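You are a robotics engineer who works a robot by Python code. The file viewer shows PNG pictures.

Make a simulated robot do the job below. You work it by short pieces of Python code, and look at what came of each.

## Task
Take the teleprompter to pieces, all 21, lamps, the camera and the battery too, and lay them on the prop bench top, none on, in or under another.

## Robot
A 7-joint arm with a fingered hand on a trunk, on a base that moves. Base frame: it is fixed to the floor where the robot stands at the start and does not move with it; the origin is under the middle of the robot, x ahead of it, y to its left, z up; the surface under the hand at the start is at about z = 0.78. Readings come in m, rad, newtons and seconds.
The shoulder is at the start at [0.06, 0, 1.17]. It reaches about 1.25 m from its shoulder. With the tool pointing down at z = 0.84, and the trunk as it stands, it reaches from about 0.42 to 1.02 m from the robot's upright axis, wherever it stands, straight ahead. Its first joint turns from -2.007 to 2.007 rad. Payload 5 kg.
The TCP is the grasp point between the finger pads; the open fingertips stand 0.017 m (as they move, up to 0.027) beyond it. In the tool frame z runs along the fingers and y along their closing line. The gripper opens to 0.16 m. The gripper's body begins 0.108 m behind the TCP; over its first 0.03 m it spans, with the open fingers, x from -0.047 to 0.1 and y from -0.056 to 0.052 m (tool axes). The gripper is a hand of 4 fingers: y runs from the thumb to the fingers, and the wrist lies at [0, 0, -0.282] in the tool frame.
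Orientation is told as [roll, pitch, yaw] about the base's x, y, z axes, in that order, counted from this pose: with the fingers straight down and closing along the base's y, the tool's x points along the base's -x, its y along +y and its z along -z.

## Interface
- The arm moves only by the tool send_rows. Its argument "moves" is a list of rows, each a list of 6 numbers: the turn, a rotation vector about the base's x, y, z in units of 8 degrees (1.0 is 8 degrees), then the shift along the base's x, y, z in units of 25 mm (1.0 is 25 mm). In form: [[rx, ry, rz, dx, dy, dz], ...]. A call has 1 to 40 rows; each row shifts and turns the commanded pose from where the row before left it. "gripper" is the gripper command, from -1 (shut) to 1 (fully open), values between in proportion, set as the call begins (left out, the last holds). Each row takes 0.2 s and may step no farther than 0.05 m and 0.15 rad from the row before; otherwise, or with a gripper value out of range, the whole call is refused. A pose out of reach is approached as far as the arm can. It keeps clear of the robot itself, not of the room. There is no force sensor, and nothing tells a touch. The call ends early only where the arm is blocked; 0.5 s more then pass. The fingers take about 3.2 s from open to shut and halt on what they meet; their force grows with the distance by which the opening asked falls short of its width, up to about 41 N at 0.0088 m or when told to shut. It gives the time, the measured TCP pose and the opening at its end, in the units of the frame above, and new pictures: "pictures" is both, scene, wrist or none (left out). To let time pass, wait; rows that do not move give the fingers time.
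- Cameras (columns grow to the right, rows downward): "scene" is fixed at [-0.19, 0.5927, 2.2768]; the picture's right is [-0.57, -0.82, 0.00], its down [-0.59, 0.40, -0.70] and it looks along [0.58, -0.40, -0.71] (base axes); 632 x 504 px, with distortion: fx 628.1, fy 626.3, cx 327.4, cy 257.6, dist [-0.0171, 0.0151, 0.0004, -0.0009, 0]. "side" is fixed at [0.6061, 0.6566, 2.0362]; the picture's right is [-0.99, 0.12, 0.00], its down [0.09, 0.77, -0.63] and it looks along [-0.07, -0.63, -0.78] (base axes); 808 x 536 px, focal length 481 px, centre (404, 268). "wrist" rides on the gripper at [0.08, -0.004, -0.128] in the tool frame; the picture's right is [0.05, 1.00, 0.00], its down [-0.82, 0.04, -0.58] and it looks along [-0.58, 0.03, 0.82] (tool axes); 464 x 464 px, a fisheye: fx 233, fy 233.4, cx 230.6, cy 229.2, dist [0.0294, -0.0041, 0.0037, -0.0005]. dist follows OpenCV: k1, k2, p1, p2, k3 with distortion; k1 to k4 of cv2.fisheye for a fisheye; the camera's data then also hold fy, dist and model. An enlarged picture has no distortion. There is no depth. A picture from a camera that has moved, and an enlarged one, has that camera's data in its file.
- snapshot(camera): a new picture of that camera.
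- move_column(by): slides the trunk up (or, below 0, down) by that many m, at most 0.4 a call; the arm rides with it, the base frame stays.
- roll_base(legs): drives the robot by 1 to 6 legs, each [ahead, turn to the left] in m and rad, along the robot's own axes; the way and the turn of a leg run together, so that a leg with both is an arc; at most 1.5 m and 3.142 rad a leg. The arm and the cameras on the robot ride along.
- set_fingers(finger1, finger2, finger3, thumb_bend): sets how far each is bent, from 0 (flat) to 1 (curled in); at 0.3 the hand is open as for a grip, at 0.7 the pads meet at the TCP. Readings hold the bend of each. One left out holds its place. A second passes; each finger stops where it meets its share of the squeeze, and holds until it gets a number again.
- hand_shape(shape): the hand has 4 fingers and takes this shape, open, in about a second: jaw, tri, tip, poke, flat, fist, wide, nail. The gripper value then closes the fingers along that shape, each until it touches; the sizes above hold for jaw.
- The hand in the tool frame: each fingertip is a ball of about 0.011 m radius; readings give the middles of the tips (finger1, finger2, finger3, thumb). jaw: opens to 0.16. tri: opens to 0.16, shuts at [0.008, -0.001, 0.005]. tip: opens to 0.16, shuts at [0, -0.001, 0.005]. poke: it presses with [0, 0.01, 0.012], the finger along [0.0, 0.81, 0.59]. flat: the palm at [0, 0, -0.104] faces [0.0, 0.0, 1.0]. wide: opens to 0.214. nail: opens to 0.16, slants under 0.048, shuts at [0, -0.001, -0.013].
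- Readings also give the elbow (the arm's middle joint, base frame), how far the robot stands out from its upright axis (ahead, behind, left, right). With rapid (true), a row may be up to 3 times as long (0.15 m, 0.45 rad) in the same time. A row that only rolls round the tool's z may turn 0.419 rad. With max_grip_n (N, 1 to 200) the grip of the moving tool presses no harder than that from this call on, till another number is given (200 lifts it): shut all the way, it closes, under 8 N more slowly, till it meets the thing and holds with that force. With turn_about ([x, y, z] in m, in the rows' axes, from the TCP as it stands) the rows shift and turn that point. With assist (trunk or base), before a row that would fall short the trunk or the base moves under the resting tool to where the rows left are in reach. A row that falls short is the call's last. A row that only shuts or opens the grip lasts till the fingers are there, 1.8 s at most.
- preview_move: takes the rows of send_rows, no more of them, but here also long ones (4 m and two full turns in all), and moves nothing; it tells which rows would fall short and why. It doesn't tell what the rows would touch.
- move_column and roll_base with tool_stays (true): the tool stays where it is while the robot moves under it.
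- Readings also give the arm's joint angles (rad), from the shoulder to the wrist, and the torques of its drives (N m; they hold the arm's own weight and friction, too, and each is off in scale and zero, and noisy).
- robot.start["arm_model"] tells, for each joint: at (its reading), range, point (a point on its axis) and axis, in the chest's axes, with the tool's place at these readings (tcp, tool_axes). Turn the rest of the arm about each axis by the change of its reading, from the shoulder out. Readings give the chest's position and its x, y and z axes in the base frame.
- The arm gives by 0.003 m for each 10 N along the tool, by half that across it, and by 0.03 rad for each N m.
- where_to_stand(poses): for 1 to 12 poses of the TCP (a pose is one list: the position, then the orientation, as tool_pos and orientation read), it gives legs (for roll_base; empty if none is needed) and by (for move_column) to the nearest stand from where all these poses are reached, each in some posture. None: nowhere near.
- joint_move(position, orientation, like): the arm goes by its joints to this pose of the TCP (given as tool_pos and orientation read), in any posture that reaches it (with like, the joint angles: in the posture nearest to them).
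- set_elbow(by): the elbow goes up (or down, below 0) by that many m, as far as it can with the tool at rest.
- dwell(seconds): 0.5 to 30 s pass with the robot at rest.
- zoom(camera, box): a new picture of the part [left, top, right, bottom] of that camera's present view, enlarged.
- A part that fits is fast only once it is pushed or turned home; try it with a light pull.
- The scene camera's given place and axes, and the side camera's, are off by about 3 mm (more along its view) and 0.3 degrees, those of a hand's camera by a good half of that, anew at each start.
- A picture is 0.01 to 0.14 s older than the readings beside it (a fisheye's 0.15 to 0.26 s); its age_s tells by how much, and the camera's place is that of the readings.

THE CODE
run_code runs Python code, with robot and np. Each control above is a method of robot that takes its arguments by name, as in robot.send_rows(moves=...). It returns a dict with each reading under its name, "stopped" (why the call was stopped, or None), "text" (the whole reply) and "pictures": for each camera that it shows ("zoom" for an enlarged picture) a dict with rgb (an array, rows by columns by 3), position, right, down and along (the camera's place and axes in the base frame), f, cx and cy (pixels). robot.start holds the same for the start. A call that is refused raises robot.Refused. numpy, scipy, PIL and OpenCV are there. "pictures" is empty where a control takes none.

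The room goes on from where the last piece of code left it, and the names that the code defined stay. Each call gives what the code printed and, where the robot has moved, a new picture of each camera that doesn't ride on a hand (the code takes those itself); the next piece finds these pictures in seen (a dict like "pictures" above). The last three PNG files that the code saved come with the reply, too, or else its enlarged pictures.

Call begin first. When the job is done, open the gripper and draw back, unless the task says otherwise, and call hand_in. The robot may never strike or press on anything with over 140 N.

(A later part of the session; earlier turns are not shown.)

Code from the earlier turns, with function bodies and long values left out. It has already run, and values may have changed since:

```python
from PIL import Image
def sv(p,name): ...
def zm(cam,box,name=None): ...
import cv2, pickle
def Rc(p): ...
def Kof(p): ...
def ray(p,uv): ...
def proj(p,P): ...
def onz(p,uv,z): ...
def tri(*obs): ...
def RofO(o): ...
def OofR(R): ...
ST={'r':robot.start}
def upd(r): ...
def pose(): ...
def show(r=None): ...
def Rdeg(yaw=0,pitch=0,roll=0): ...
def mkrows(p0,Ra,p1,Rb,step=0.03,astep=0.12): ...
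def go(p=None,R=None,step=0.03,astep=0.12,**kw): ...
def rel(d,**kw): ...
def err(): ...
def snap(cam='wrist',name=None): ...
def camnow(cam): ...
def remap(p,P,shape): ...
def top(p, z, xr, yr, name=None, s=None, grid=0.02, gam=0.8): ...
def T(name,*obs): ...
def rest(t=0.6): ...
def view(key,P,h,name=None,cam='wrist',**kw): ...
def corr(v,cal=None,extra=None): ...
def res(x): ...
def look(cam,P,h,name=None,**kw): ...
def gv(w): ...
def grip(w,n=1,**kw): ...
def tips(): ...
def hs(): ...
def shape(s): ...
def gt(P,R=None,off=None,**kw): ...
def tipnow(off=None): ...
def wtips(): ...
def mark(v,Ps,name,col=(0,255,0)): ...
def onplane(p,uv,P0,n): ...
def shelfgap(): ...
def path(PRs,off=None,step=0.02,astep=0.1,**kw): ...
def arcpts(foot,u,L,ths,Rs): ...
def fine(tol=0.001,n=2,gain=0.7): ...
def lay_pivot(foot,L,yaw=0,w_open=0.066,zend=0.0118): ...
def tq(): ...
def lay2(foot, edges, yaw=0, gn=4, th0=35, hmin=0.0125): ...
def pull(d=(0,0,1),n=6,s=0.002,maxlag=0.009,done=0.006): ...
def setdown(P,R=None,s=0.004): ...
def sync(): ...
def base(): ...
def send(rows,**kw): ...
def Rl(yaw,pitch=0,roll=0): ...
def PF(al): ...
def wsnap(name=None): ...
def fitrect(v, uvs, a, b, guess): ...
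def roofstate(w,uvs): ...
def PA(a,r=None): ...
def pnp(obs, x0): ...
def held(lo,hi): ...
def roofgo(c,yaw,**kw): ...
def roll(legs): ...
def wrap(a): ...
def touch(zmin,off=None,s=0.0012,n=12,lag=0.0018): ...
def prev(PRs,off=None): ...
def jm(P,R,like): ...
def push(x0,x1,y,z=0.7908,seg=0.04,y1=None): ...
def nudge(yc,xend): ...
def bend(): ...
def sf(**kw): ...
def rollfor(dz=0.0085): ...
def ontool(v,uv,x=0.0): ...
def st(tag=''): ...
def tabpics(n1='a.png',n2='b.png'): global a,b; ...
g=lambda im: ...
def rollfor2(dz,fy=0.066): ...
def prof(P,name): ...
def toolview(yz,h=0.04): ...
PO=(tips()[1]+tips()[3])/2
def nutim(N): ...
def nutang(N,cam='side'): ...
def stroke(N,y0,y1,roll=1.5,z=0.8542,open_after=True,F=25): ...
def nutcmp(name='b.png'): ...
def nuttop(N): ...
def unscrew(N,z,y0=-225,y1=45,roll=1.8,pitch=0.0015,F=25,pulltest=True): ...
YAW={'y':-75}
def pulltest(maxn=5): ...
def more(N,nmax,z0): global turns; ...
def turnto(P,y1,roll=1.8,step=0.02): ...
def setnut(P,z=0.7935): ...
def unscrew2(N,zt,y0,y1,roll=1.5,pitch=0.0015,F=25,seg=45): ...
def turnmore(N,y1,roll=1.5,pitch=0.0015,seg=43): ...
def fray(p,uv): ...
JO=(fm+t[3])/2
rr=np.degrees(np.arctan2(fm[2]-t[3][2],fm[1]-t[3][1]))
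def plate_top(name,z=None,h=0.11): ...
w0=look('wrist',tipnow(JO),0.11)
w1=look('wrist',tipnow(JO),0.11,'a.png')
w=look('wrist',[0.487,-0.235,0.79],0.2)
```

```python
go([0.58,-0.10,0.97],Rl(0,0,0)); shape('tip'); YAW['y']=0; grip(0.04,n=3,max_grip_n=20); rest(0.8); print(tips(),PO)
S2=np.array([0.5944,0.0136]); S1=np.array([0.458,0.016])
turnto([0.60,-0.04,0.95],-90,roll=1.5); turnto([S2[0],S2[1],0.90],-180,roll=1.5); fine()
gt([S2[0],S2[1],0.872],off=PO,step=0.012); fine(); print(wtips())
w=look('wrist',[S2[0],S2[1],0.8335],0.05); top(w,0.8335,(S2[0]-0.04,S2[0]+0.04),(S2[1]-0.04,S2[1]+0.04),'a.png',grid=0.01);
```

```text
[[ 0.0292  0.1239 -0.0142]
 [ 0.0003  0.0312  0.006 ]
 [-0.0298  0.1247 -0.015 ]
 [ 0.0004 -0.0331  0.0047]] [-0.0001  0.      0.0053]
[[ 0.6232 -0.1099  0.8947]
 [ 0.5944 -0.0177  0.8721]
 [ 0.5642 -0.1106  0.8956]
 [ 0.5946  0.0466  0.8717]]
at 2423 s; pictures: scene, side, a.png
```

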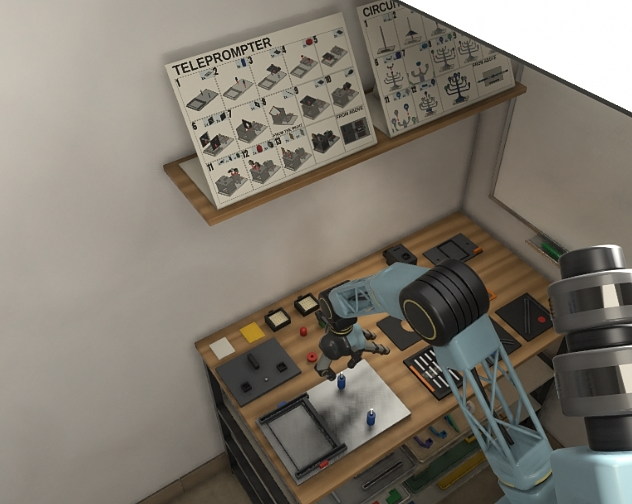

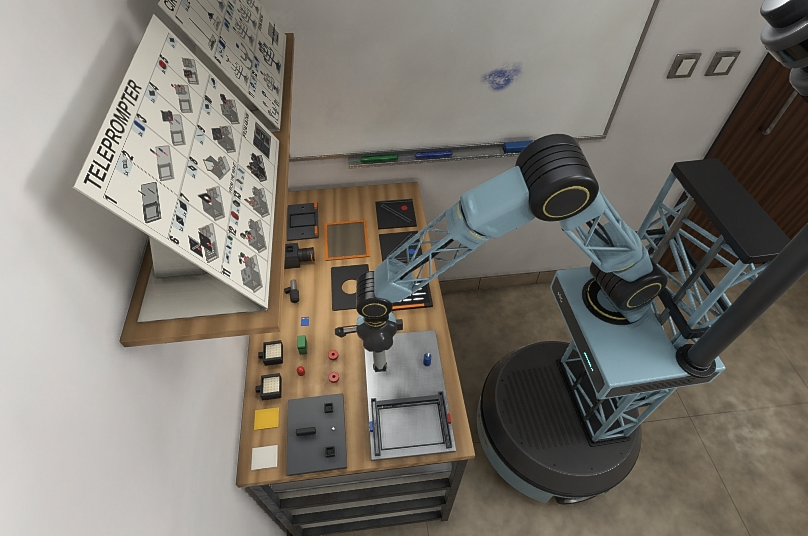

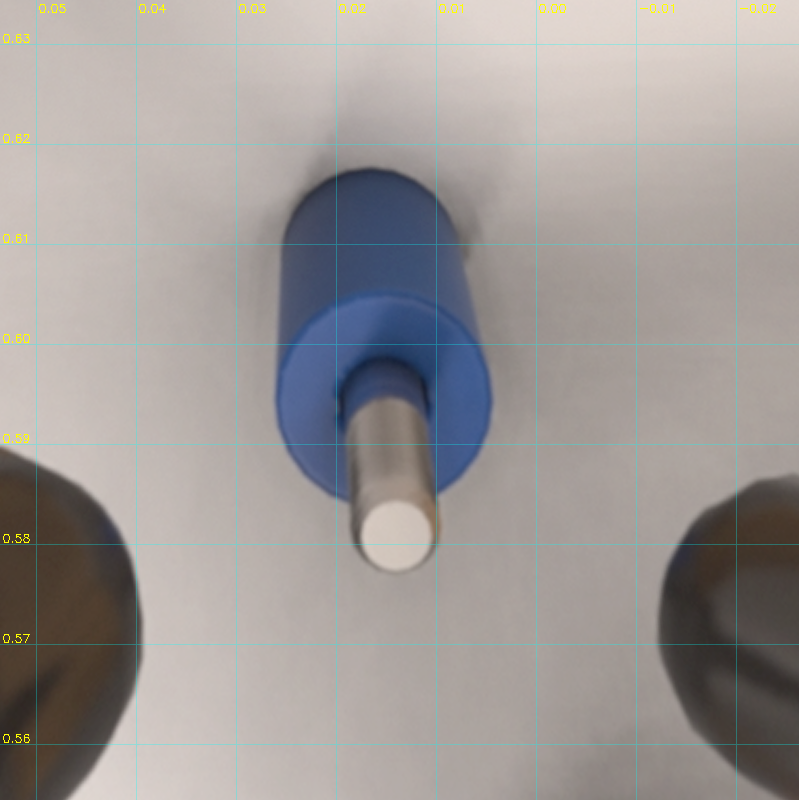

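```python
def takespacer(S):
    gt([S[0],S[1],0.823],off=PO,step=0.008); fine(); print(wtips()[[1,3]])
    grip(0.026,n=2,max_grip_n=15); rest(0.5); send([[0]*6]*2,gripper=gv(0.011)); rest(0.8); print(ST['r']['gripper_width'],wtips()[[1,3]],err())
    return pull(n=6,s=0.002,maxlag=0.005,done=0.008)
S2=np.array([0.5942,0.0150]); takespacer(S2)
look('wrist',tipnow(PO),0.05,'a.png'); look('scene',[S2[0],S2[1],0.82],0.06,'b.png');
```

```text
[[ 0.5931 -0.0145  0.8222]
 [ 0.5933  0.0498  0.8218]]
0.0172 [[ 0.5937 -0.0037  0.8203]
 [ 0.593   0.037   0.8225]] (array([-0.0015,  0.001 , -0.0018]), array([-0.1 ,  0.06, -0.09]))
moved 0.0027 lag -0.0007 w 0.0176 [-39.4 -12.5]
moved 0.0059 lag -0.0019 w 0.0177 [-39.3  -12.43]
moved 0.0063 lag -0.0003 w 0.0177 [-40.45 -13.37]
moved 0.0092 lag -0.0012 w 0.0177 [-39.79 -13.29]
at 2436 s; pictures: scene, side, a.png, b.png
```

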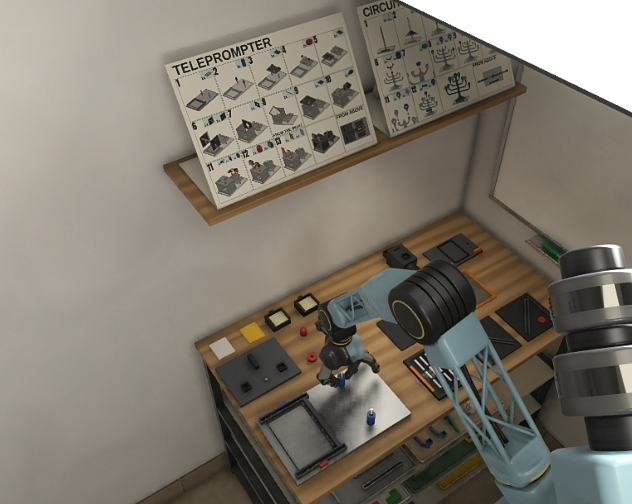

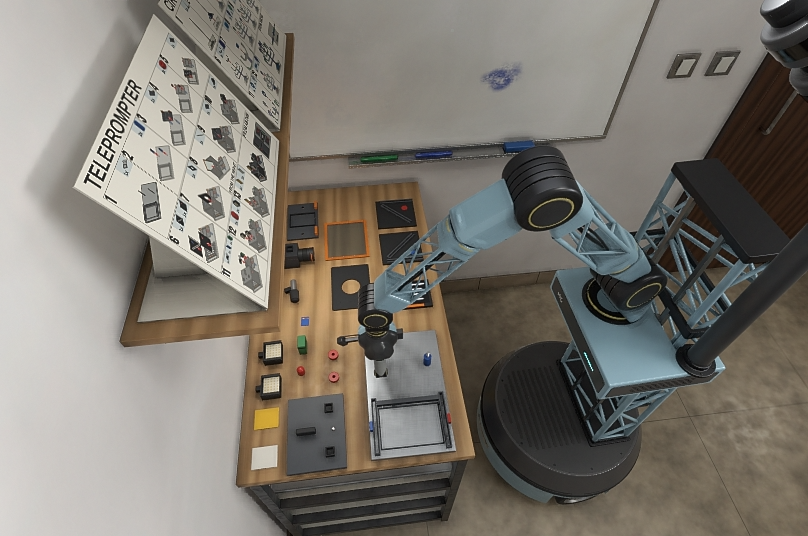

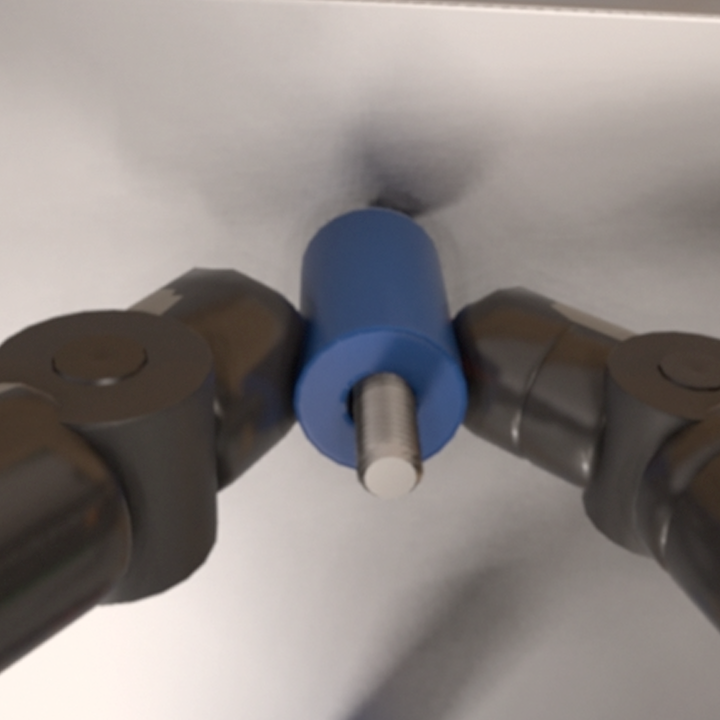

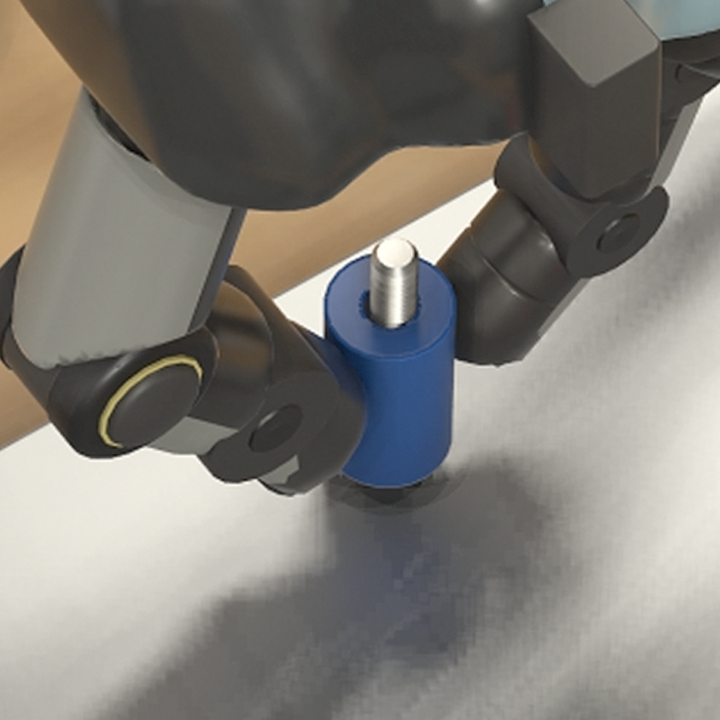

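```python
rel([0,-0.001,0.005],step=0.003)
for i in range(4):
    rel([0,0,0.016],step=0.004); rest(0.5); print(tipnow(PO),ST['r']['gripper_width'],err()[0],tq()[[1,3]]); held(0.014,0.022)
    if err()[0][2]<-0.004: break
look('wrist',tipnow(PO),0.05,'a.png'); look('scene',tipnow(PO)-[0,0,0.02],0.07,'b.png');
```

```text
[0.5927 0.0139 0.8522] 0.0176 [-0.0014 -0.0001  0.0002] [-37.95 -12.58]
[0.5937 0.0155 0.8659] 0.0177 [-0.0004  0.0015 -0.0021] [-37.57 -12.84]
[0.5932 0.0147 0.8837] 0.0177 [-0.0009  0.0007 -0.0003] [-37.22 -13.31]
[0.5928 0.0149 0.8987] 0.0177 [-0.0013  0.0009 -0.0013] [-36.61 -13.55]
at 2443 s; pictures: scene, side, a.png, b.png
```

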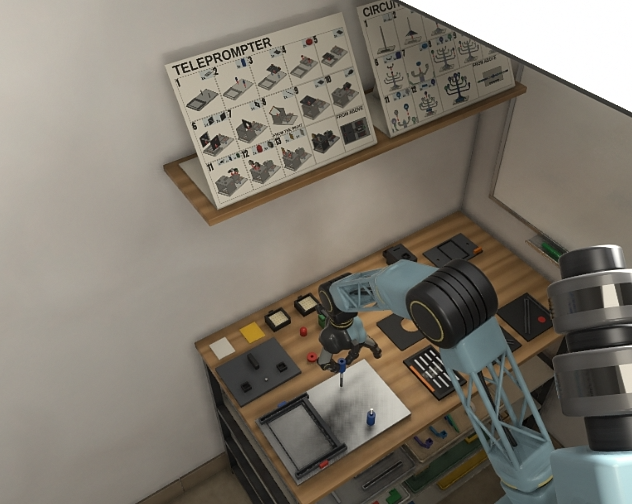

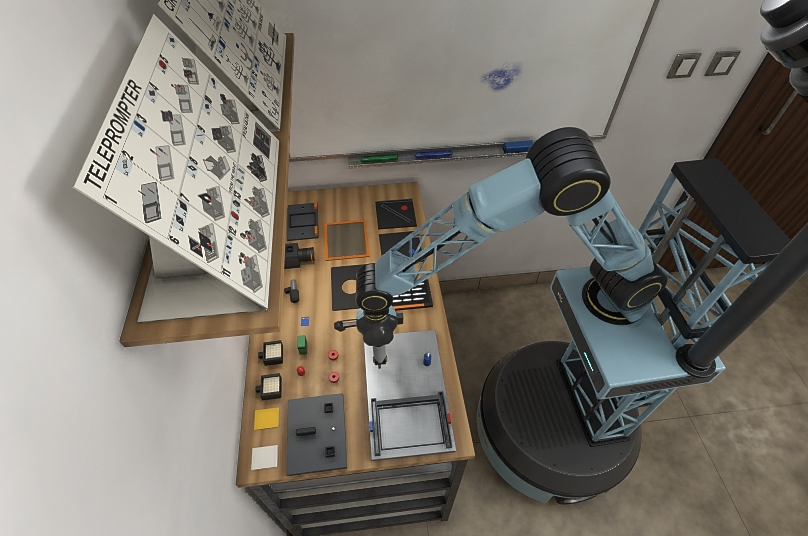

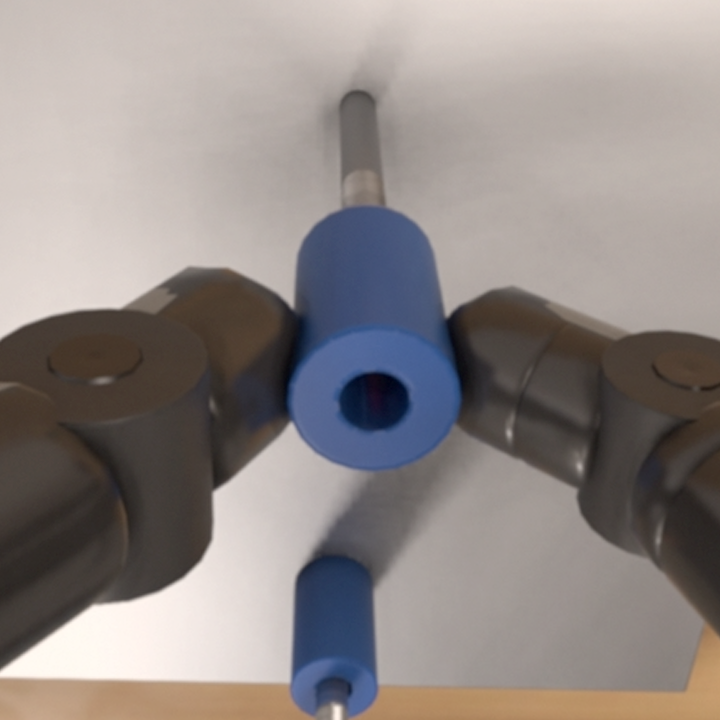

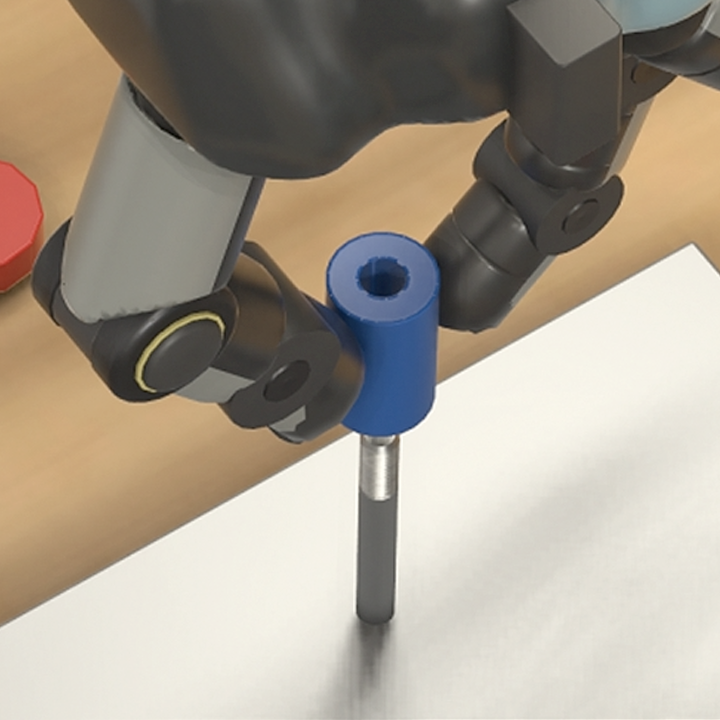

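```python
def putspacer(P,h=0.0272):
    gt([P[0],P[1],0.895],off=PO,step=0.015); held(0.014,0.022)
    gt([P[0],P[1],0.83],off=PO,step=0.012); fine(); gt([P[0],P[1],0.78+h+0.004],off=PO,step=0.004); rest(0.5)
    touch(0.78+h+0.0002,off=PO,s=0.001,n=9,lag=0.002)
    send([[0]*6]*2,max_grip_n=4); rest(0.5); grip(0.025,n=3); rest(0.5); grip(0.038,n=3); rest(0.6)
    rel([0,0,0.035],step=0.006); rel([0,0,0.05],step=0.02); rest(0.5)
rel([0,0,0.005]); putspacer([0.742,-0.125])
look('wrist',[0.742,-0.125,0.80],0.09,'a.png');
```

```text
[(0.8107, 0.0005, 0.3), (0.8086, -0.0006, -0.1), (0.8071, -0.0011, -0.0)]
at 2465 s; pictures: scene, side, a.png
```

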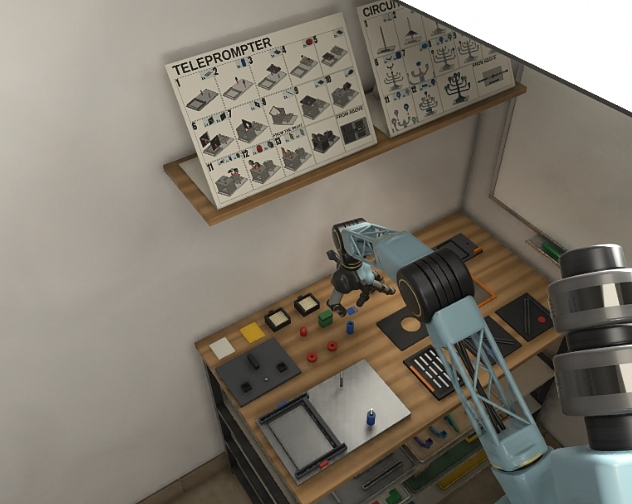

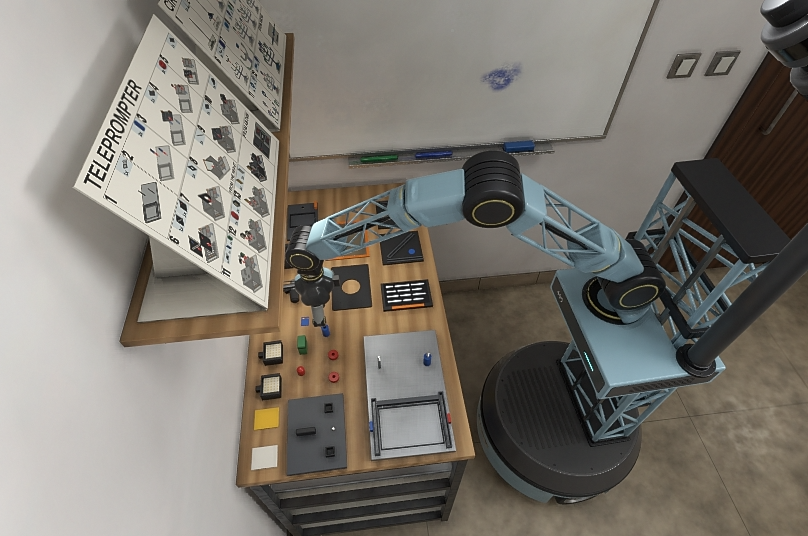

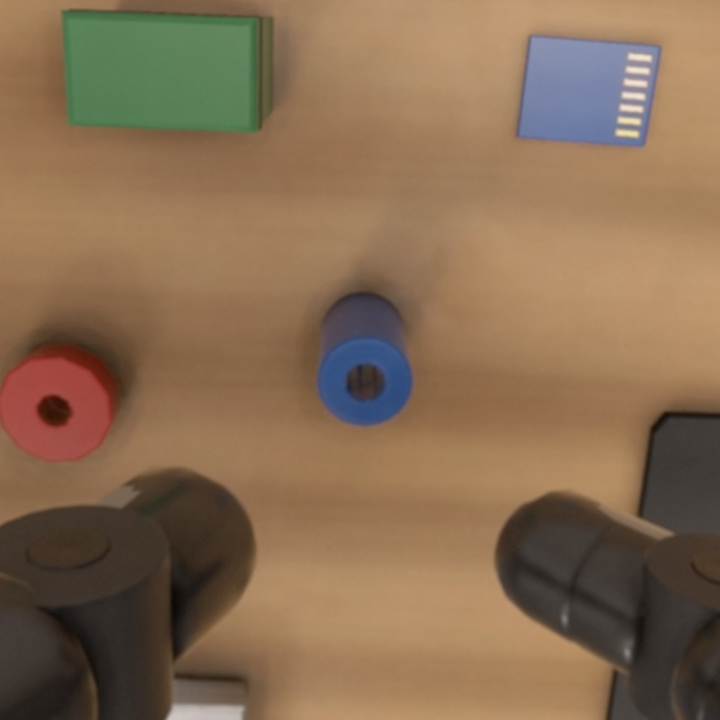

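```python
gt([0.60,-0.04,0.92],off=PO,step=0.025); gt([S1[0],S1[1],0.90],off=PO,step=0.025); grip(0.04,n=2,max_grip_n=20)
gt([S1[0],S1[1],0.872],off=PO,step=0.012); fine(); print(wtips())
w=look('wrist',[S1[0],S1[1],0.8335],0.05); top(w,0.8335,(S1[0]-0.04,S1[0]+0.04),(S1[1]-0.04,S1[1]+0.04),'a.png',grid=0.01);
```

```text
[[ 0.4869 -0.1086  0.8962]
 [ 0.4575 -0.0149  0.8724]
 [ 0.427  -0.1066  0.8941]
 [ 0.4572  0.0472  0.8728]]
at 2473 s; pictures: scene, side, a.png
```

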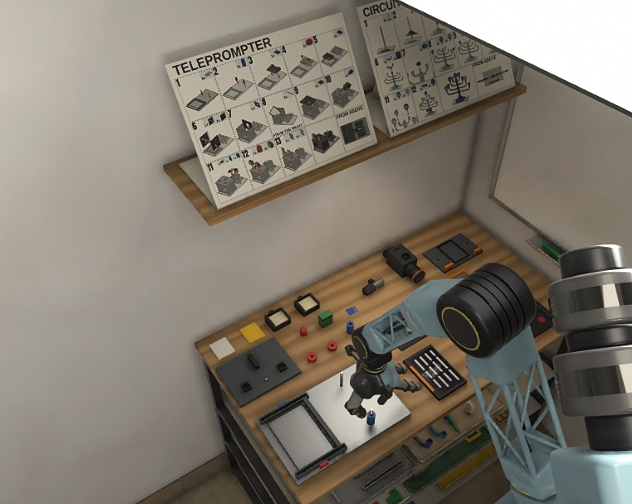

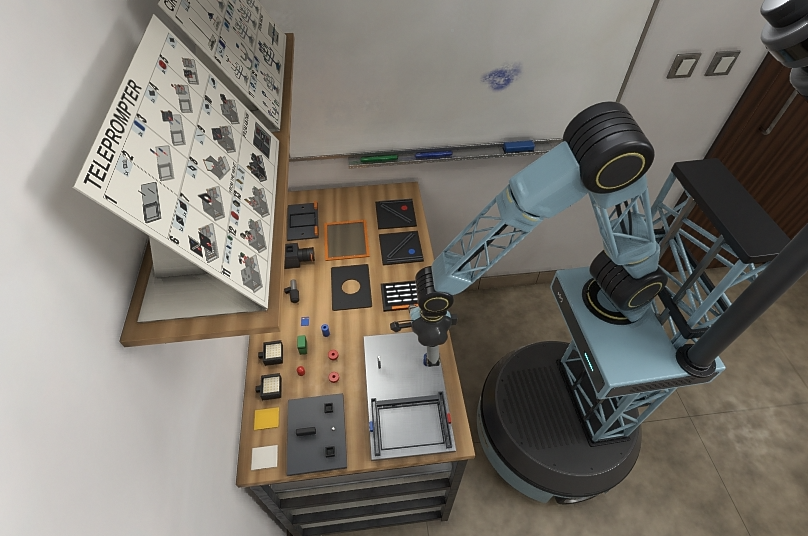

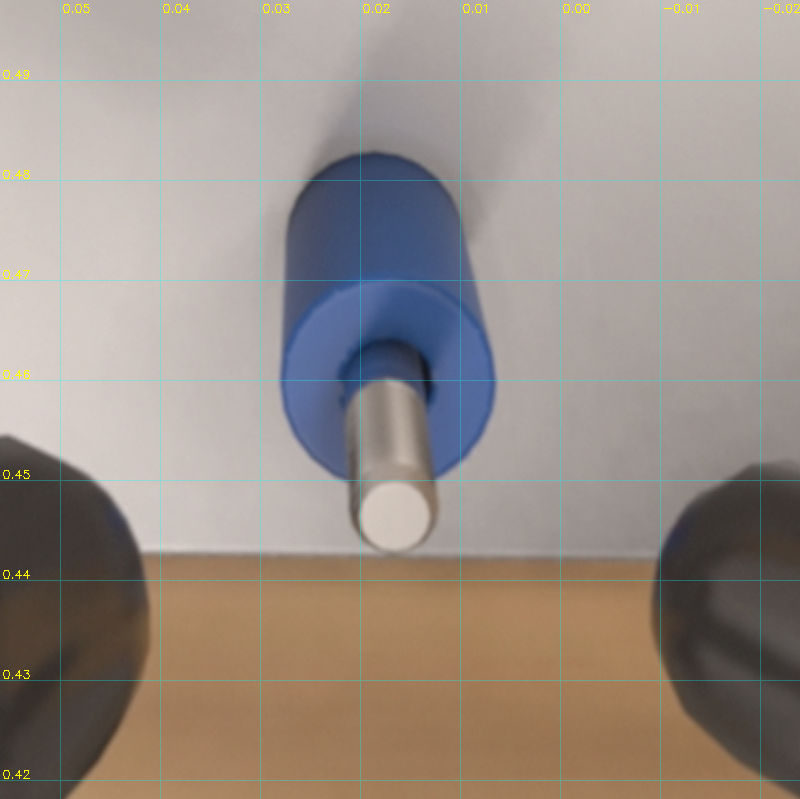

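```python
S1=np.array([0.4593,0.0162]); takespacer(S1); zb=tipnow(PO)[2]
rel([0,0,0.005],step=0.003)
for i in range(4):
    rel([0,0,0.016],step=0.004); rest(0.5); print(tipnow(PO),ST['r']['gripper_width'],err()[0],tq()[[1,3]]); held(0.014,0.022)
    if err()[0][2]<-0.004: break
look('wrist',tipnow(PO),0.05,'a.png'); look('scene',tipnow(PO)-[0,0,0.02],0.07,'b.png');
```

```text
[[ 0.4594 -0.0139  0.8226]
 [ 0.4591  0.0482  0.823 ]]
0.0185 [[ 0.4592 -0.0015  0.8229]
 [ 0.459   0.0372  0.8246]] (array([ 0.0003,  0.0002, -0.0003]), array([ 0.01,  0.11, -0.09]))
moved 0.0041 lag -0.0021 w 0.0185 [-31.31  -9.78]
moved 0.0060 lag -0.0020 w 0.0185 [-30.99  -9.79]
moved 0.0076 lag -0.0016 w 0.0185 [-30.93  -9.43]
moved 0.0096 lag -0.0016 w 0.0182 [-31.42  -9.85]
[0.4588 0.0152 0.8536] 0.0182 [-0.0005 -0.001   0.0016] [-29.87 -10.12]
[0.4593 0.0164 0.8694] 0.0182 [0.     0.0002 0.0014] [-29.61 -10.9 ]
[0.4575 0.0151 0.8862] 0.0182 [-0.0017 -0.0011  0.0022] [-28.58 -11.1 ]
[0.4571 0.0154 0.9013] 0.0176 [-0.0021 -0.0008  0.0013] [-27.68 -11.78]
at 2492 s; pictures: scene, side, a.png, b.png
```

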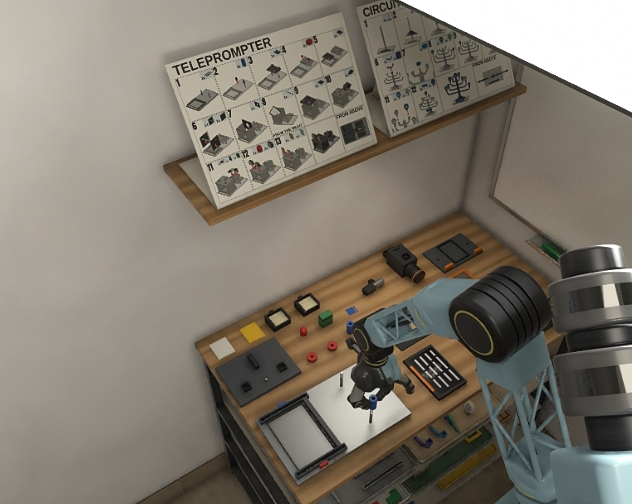

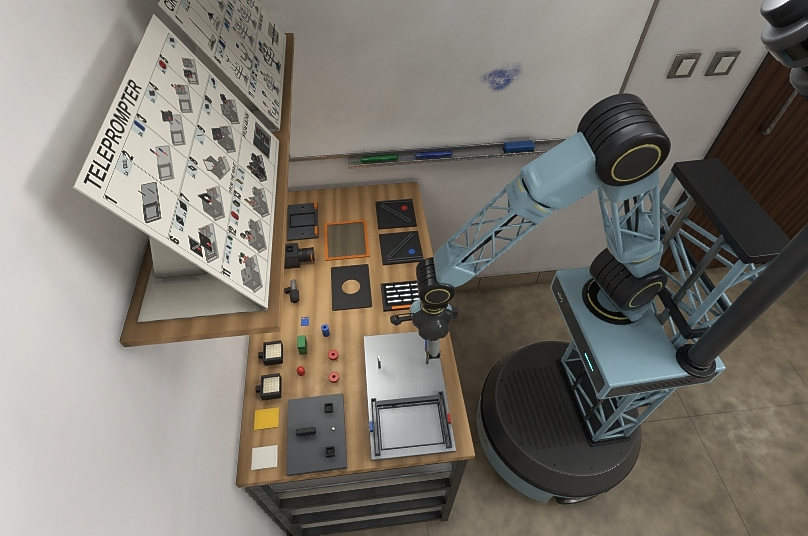

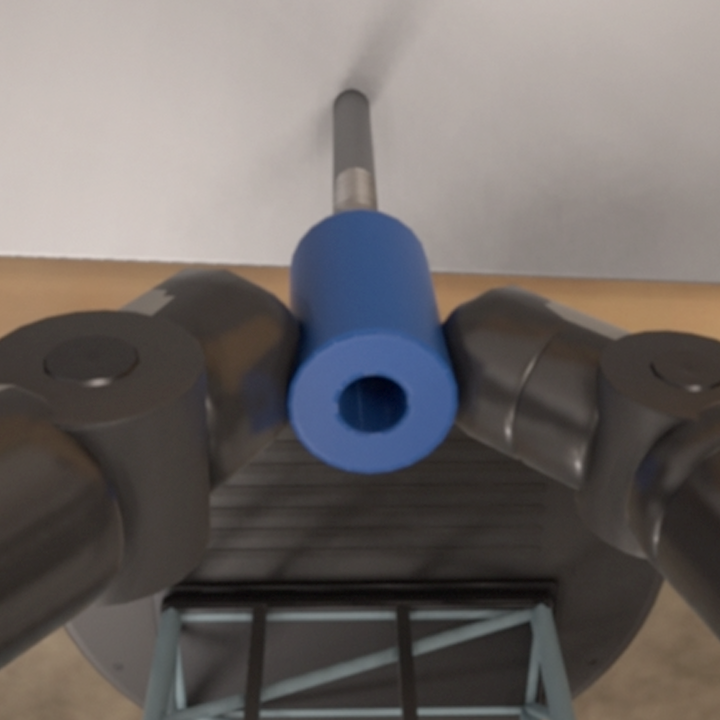

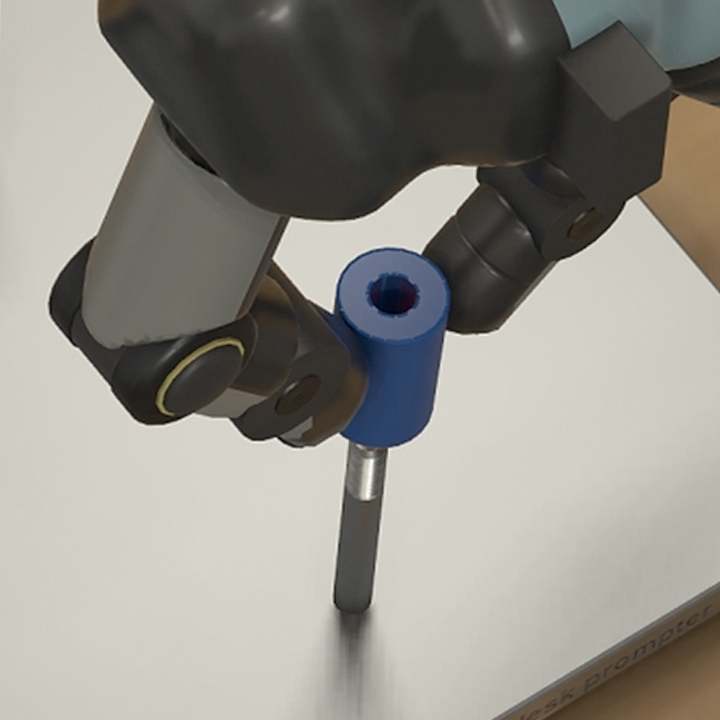

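```python
gt([0.50,-0.06,0.905],off=PO,step=0.015); putspacer([0.672,-0.147],h=0.0282)
look('wrist',[0.68,-0.14,0.80],0.11,'a.png')
gt([0.60,-0.14,0.98],off=PO,step=0.02); turnto([0.50,-0.2,1.02],-90,roll=0); turnto([0.42,-0.35,1.05],0,roll=0); shape('jaw'); go([0.28,-0.42,1.08],Rl(-20,0,0)); rest(0.5); show()
s=look('side',[0.67,-0.25,0.78],0.58); top(s,0.785,(0.34,1.0),(-0.80,0.32),'b.png',grid=0,s=1100)
s2=look('scene',[0.67,-0.25,0.78],0.58); top(s2,0.785,(0.34,1.0),(-0.80,0.32),'c.png',grid=0,s=1100);
```

```text
[(0.8088, 0.0006, 0.1), (0.8073, 0.0001, -0.6)]
t 2525.6 pos [ 0.2765 -0.4194  1.0807] ori [  0.1   0.  -19.8] w 0.1591 stop None q [ 0.98  0.13  0.03  2.03 -0.    0.98 -2.13]
at 2526 s; pictures: scene, side, a.png, b.png, c.png
```

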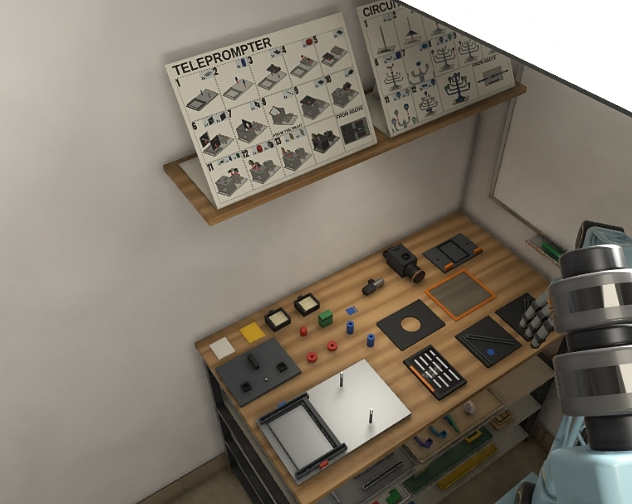

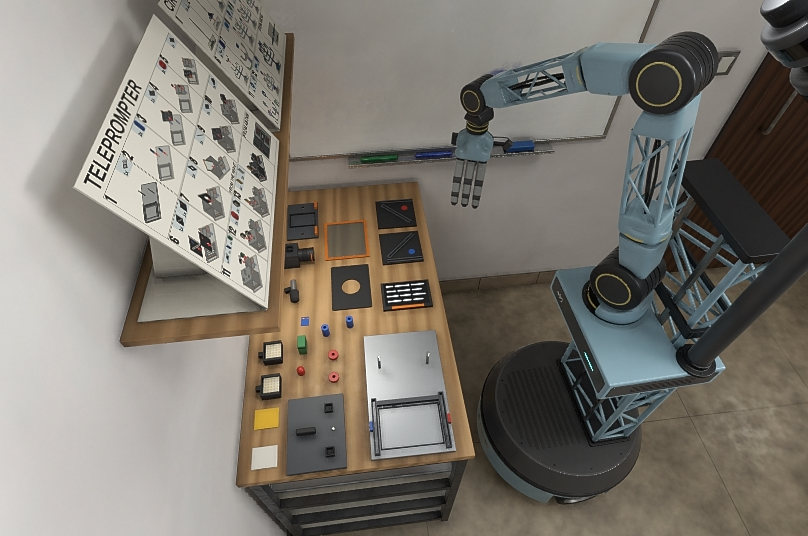

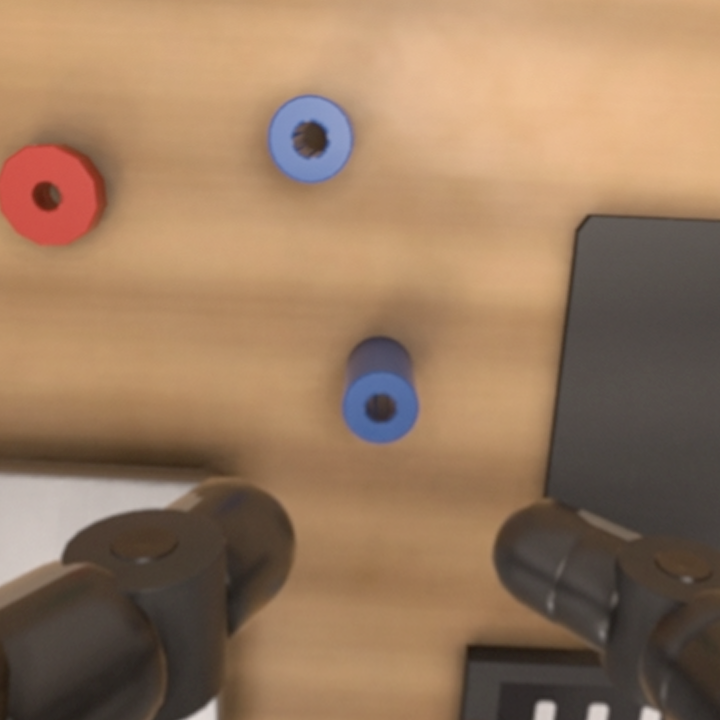

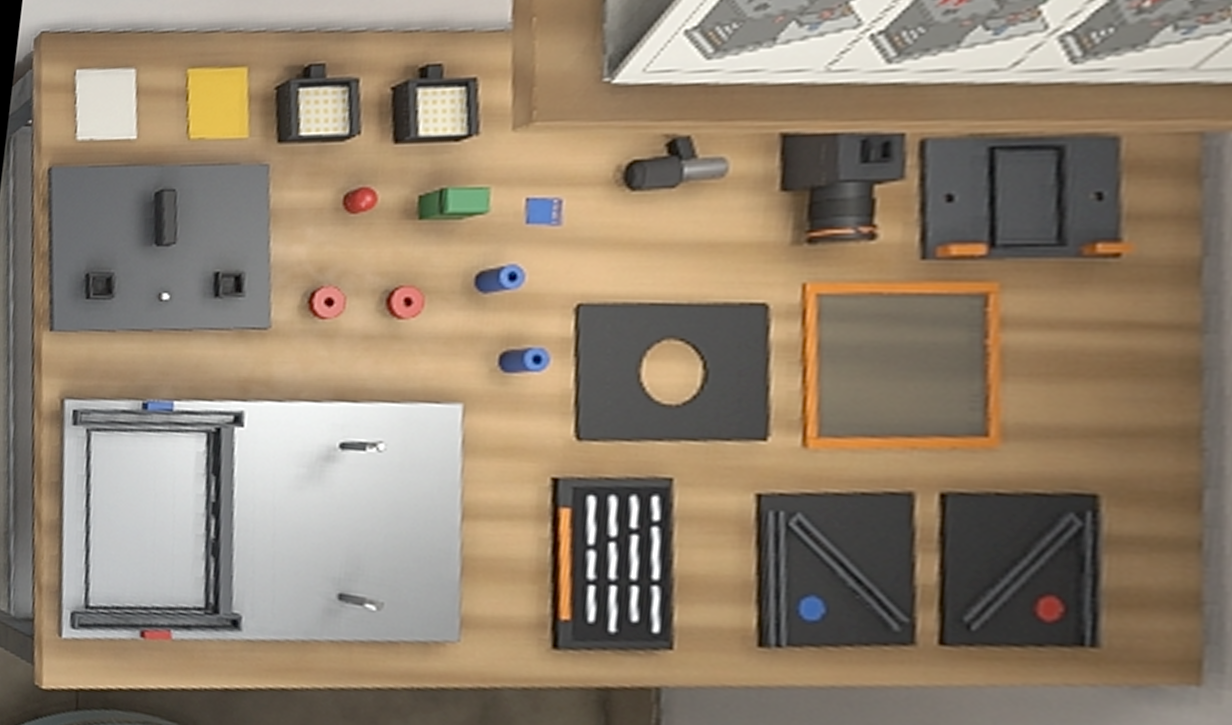

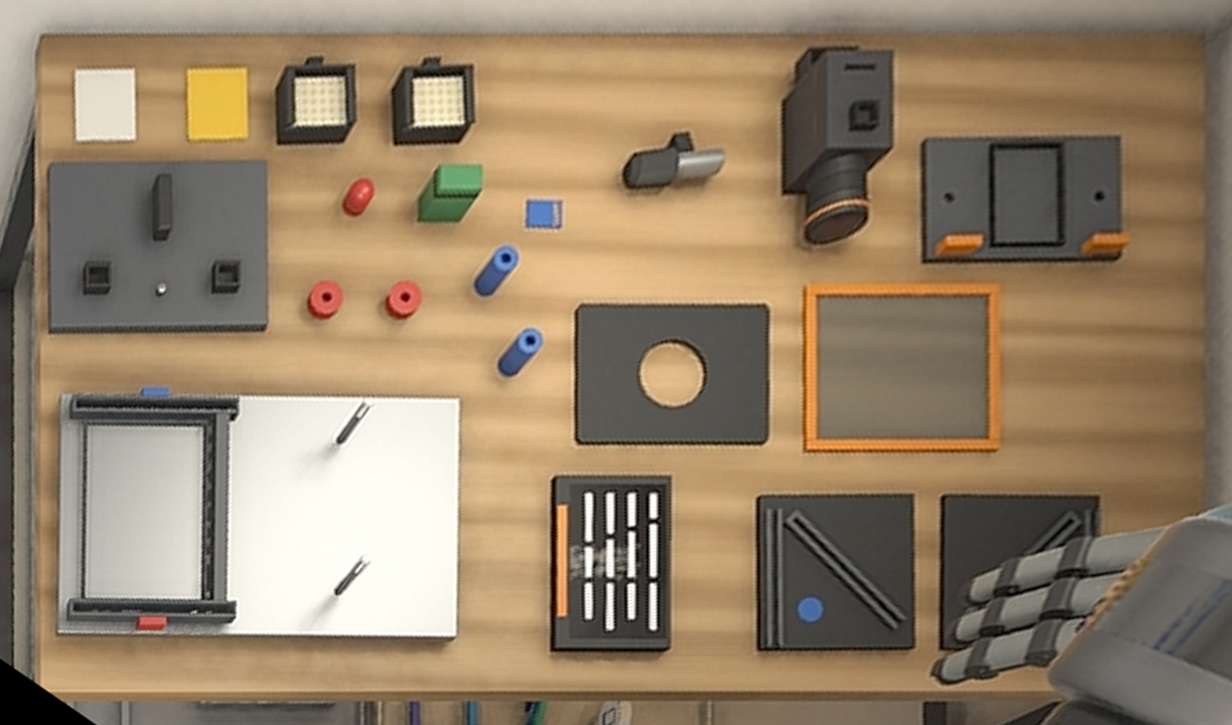

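```python
go([0.24,-0.42,1.12]); grip(0.16,n=2,max_grip_n=40); rest(0.5)
A=top(look('side',[0.67,-0.25,0.78],0.58),0.785,(0.37,0.98),(-0.78,0.29),grid=0,s=1100)
rest(10)
B=top(look('side',[0.67,-0.25,0.78],0.58),0.785,(0.37,0.98),(-0.78,0.29),'a.png',grid=0,s=1100)
D=cv2.GaussianBlur(np.abs(A.astype(float)-B).mean(2),(0,0),2); print(D.max(),D.mean()); show()
look('side',[0.77,0.20,0.79],0.15,'b.png');
```

```text
2.500034732488181 0.7412738380082806
t 2537.5 pos [ 0.2355 -0.4211  1.1219] ori [  0.1   0.  -19.8] w 0.1591 stop None q [ 1.01  0.05 -0.    2.02  0.    1.07 -2.2 ]
at 2538 s; pictures: scene, side, a.png, b.png
```

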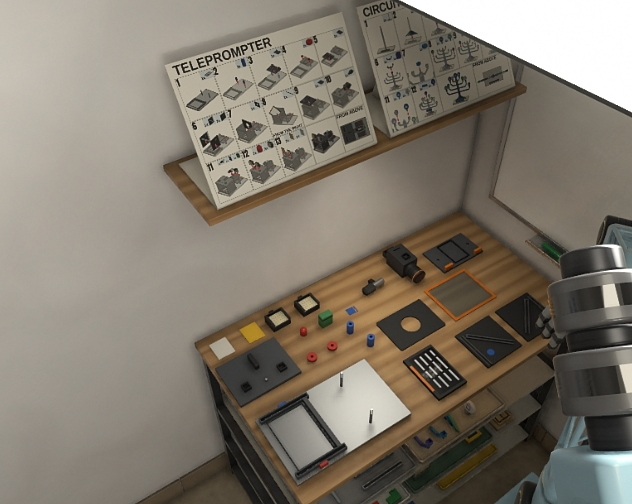

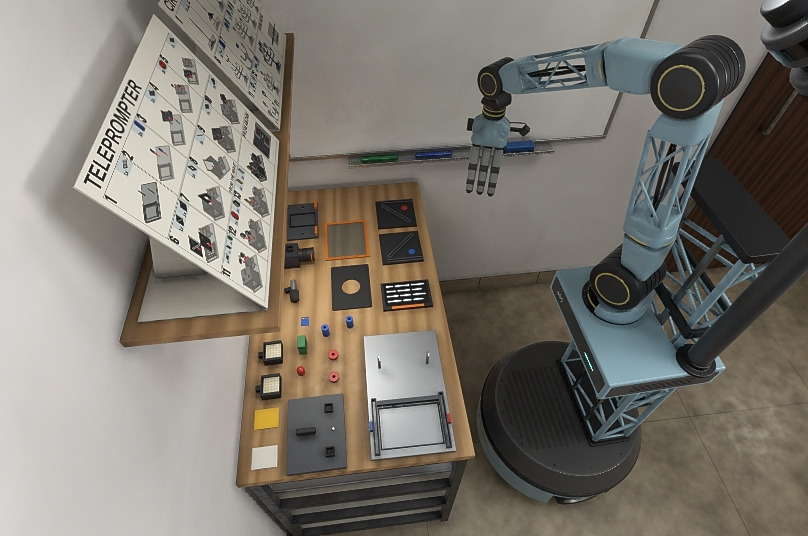

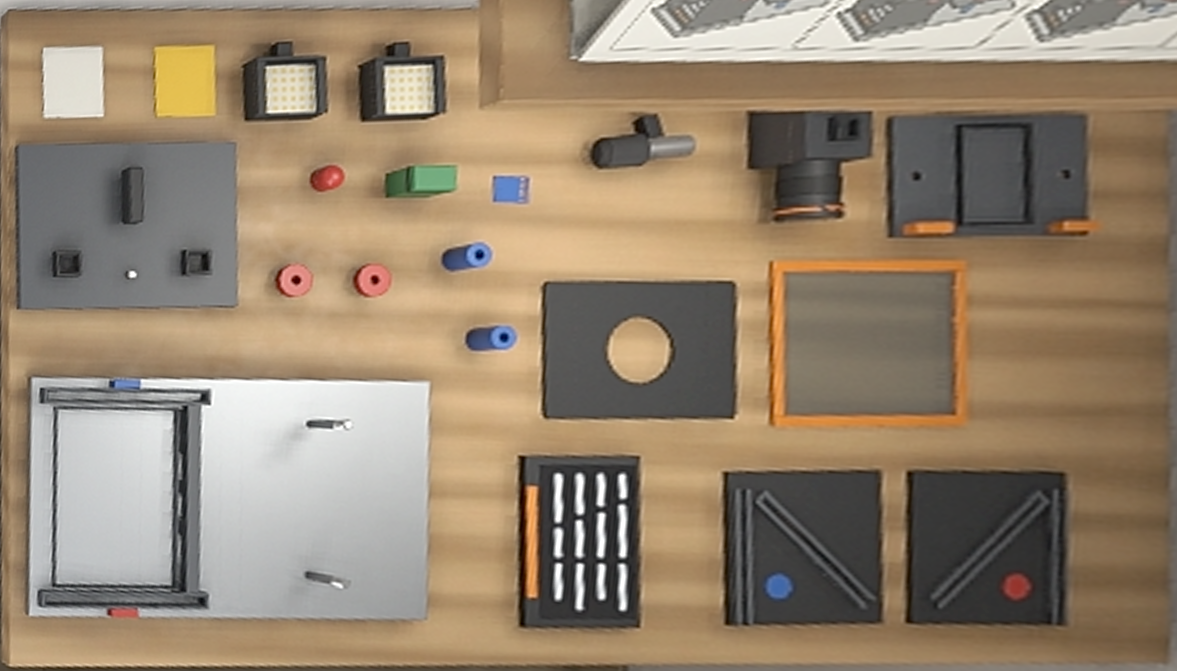

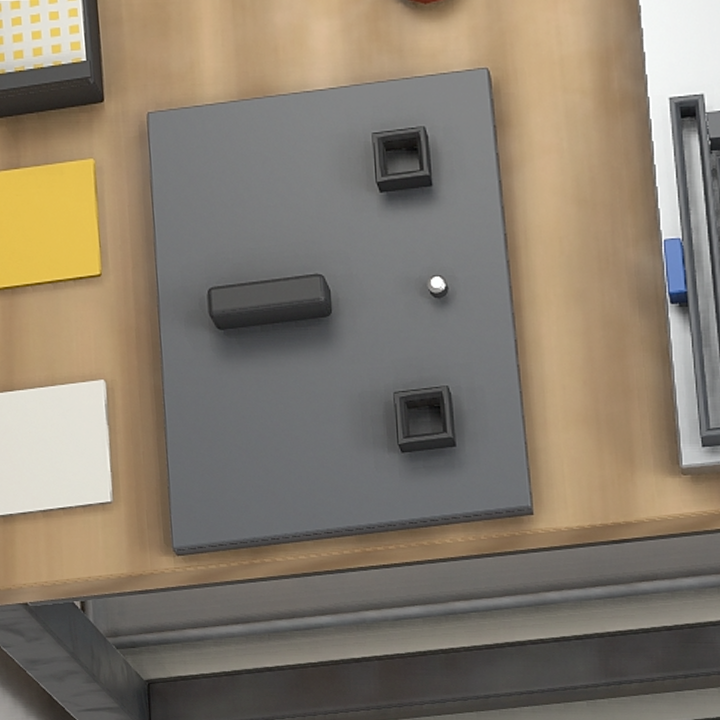

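Request:
hand_in()

```text
Handed in.
```

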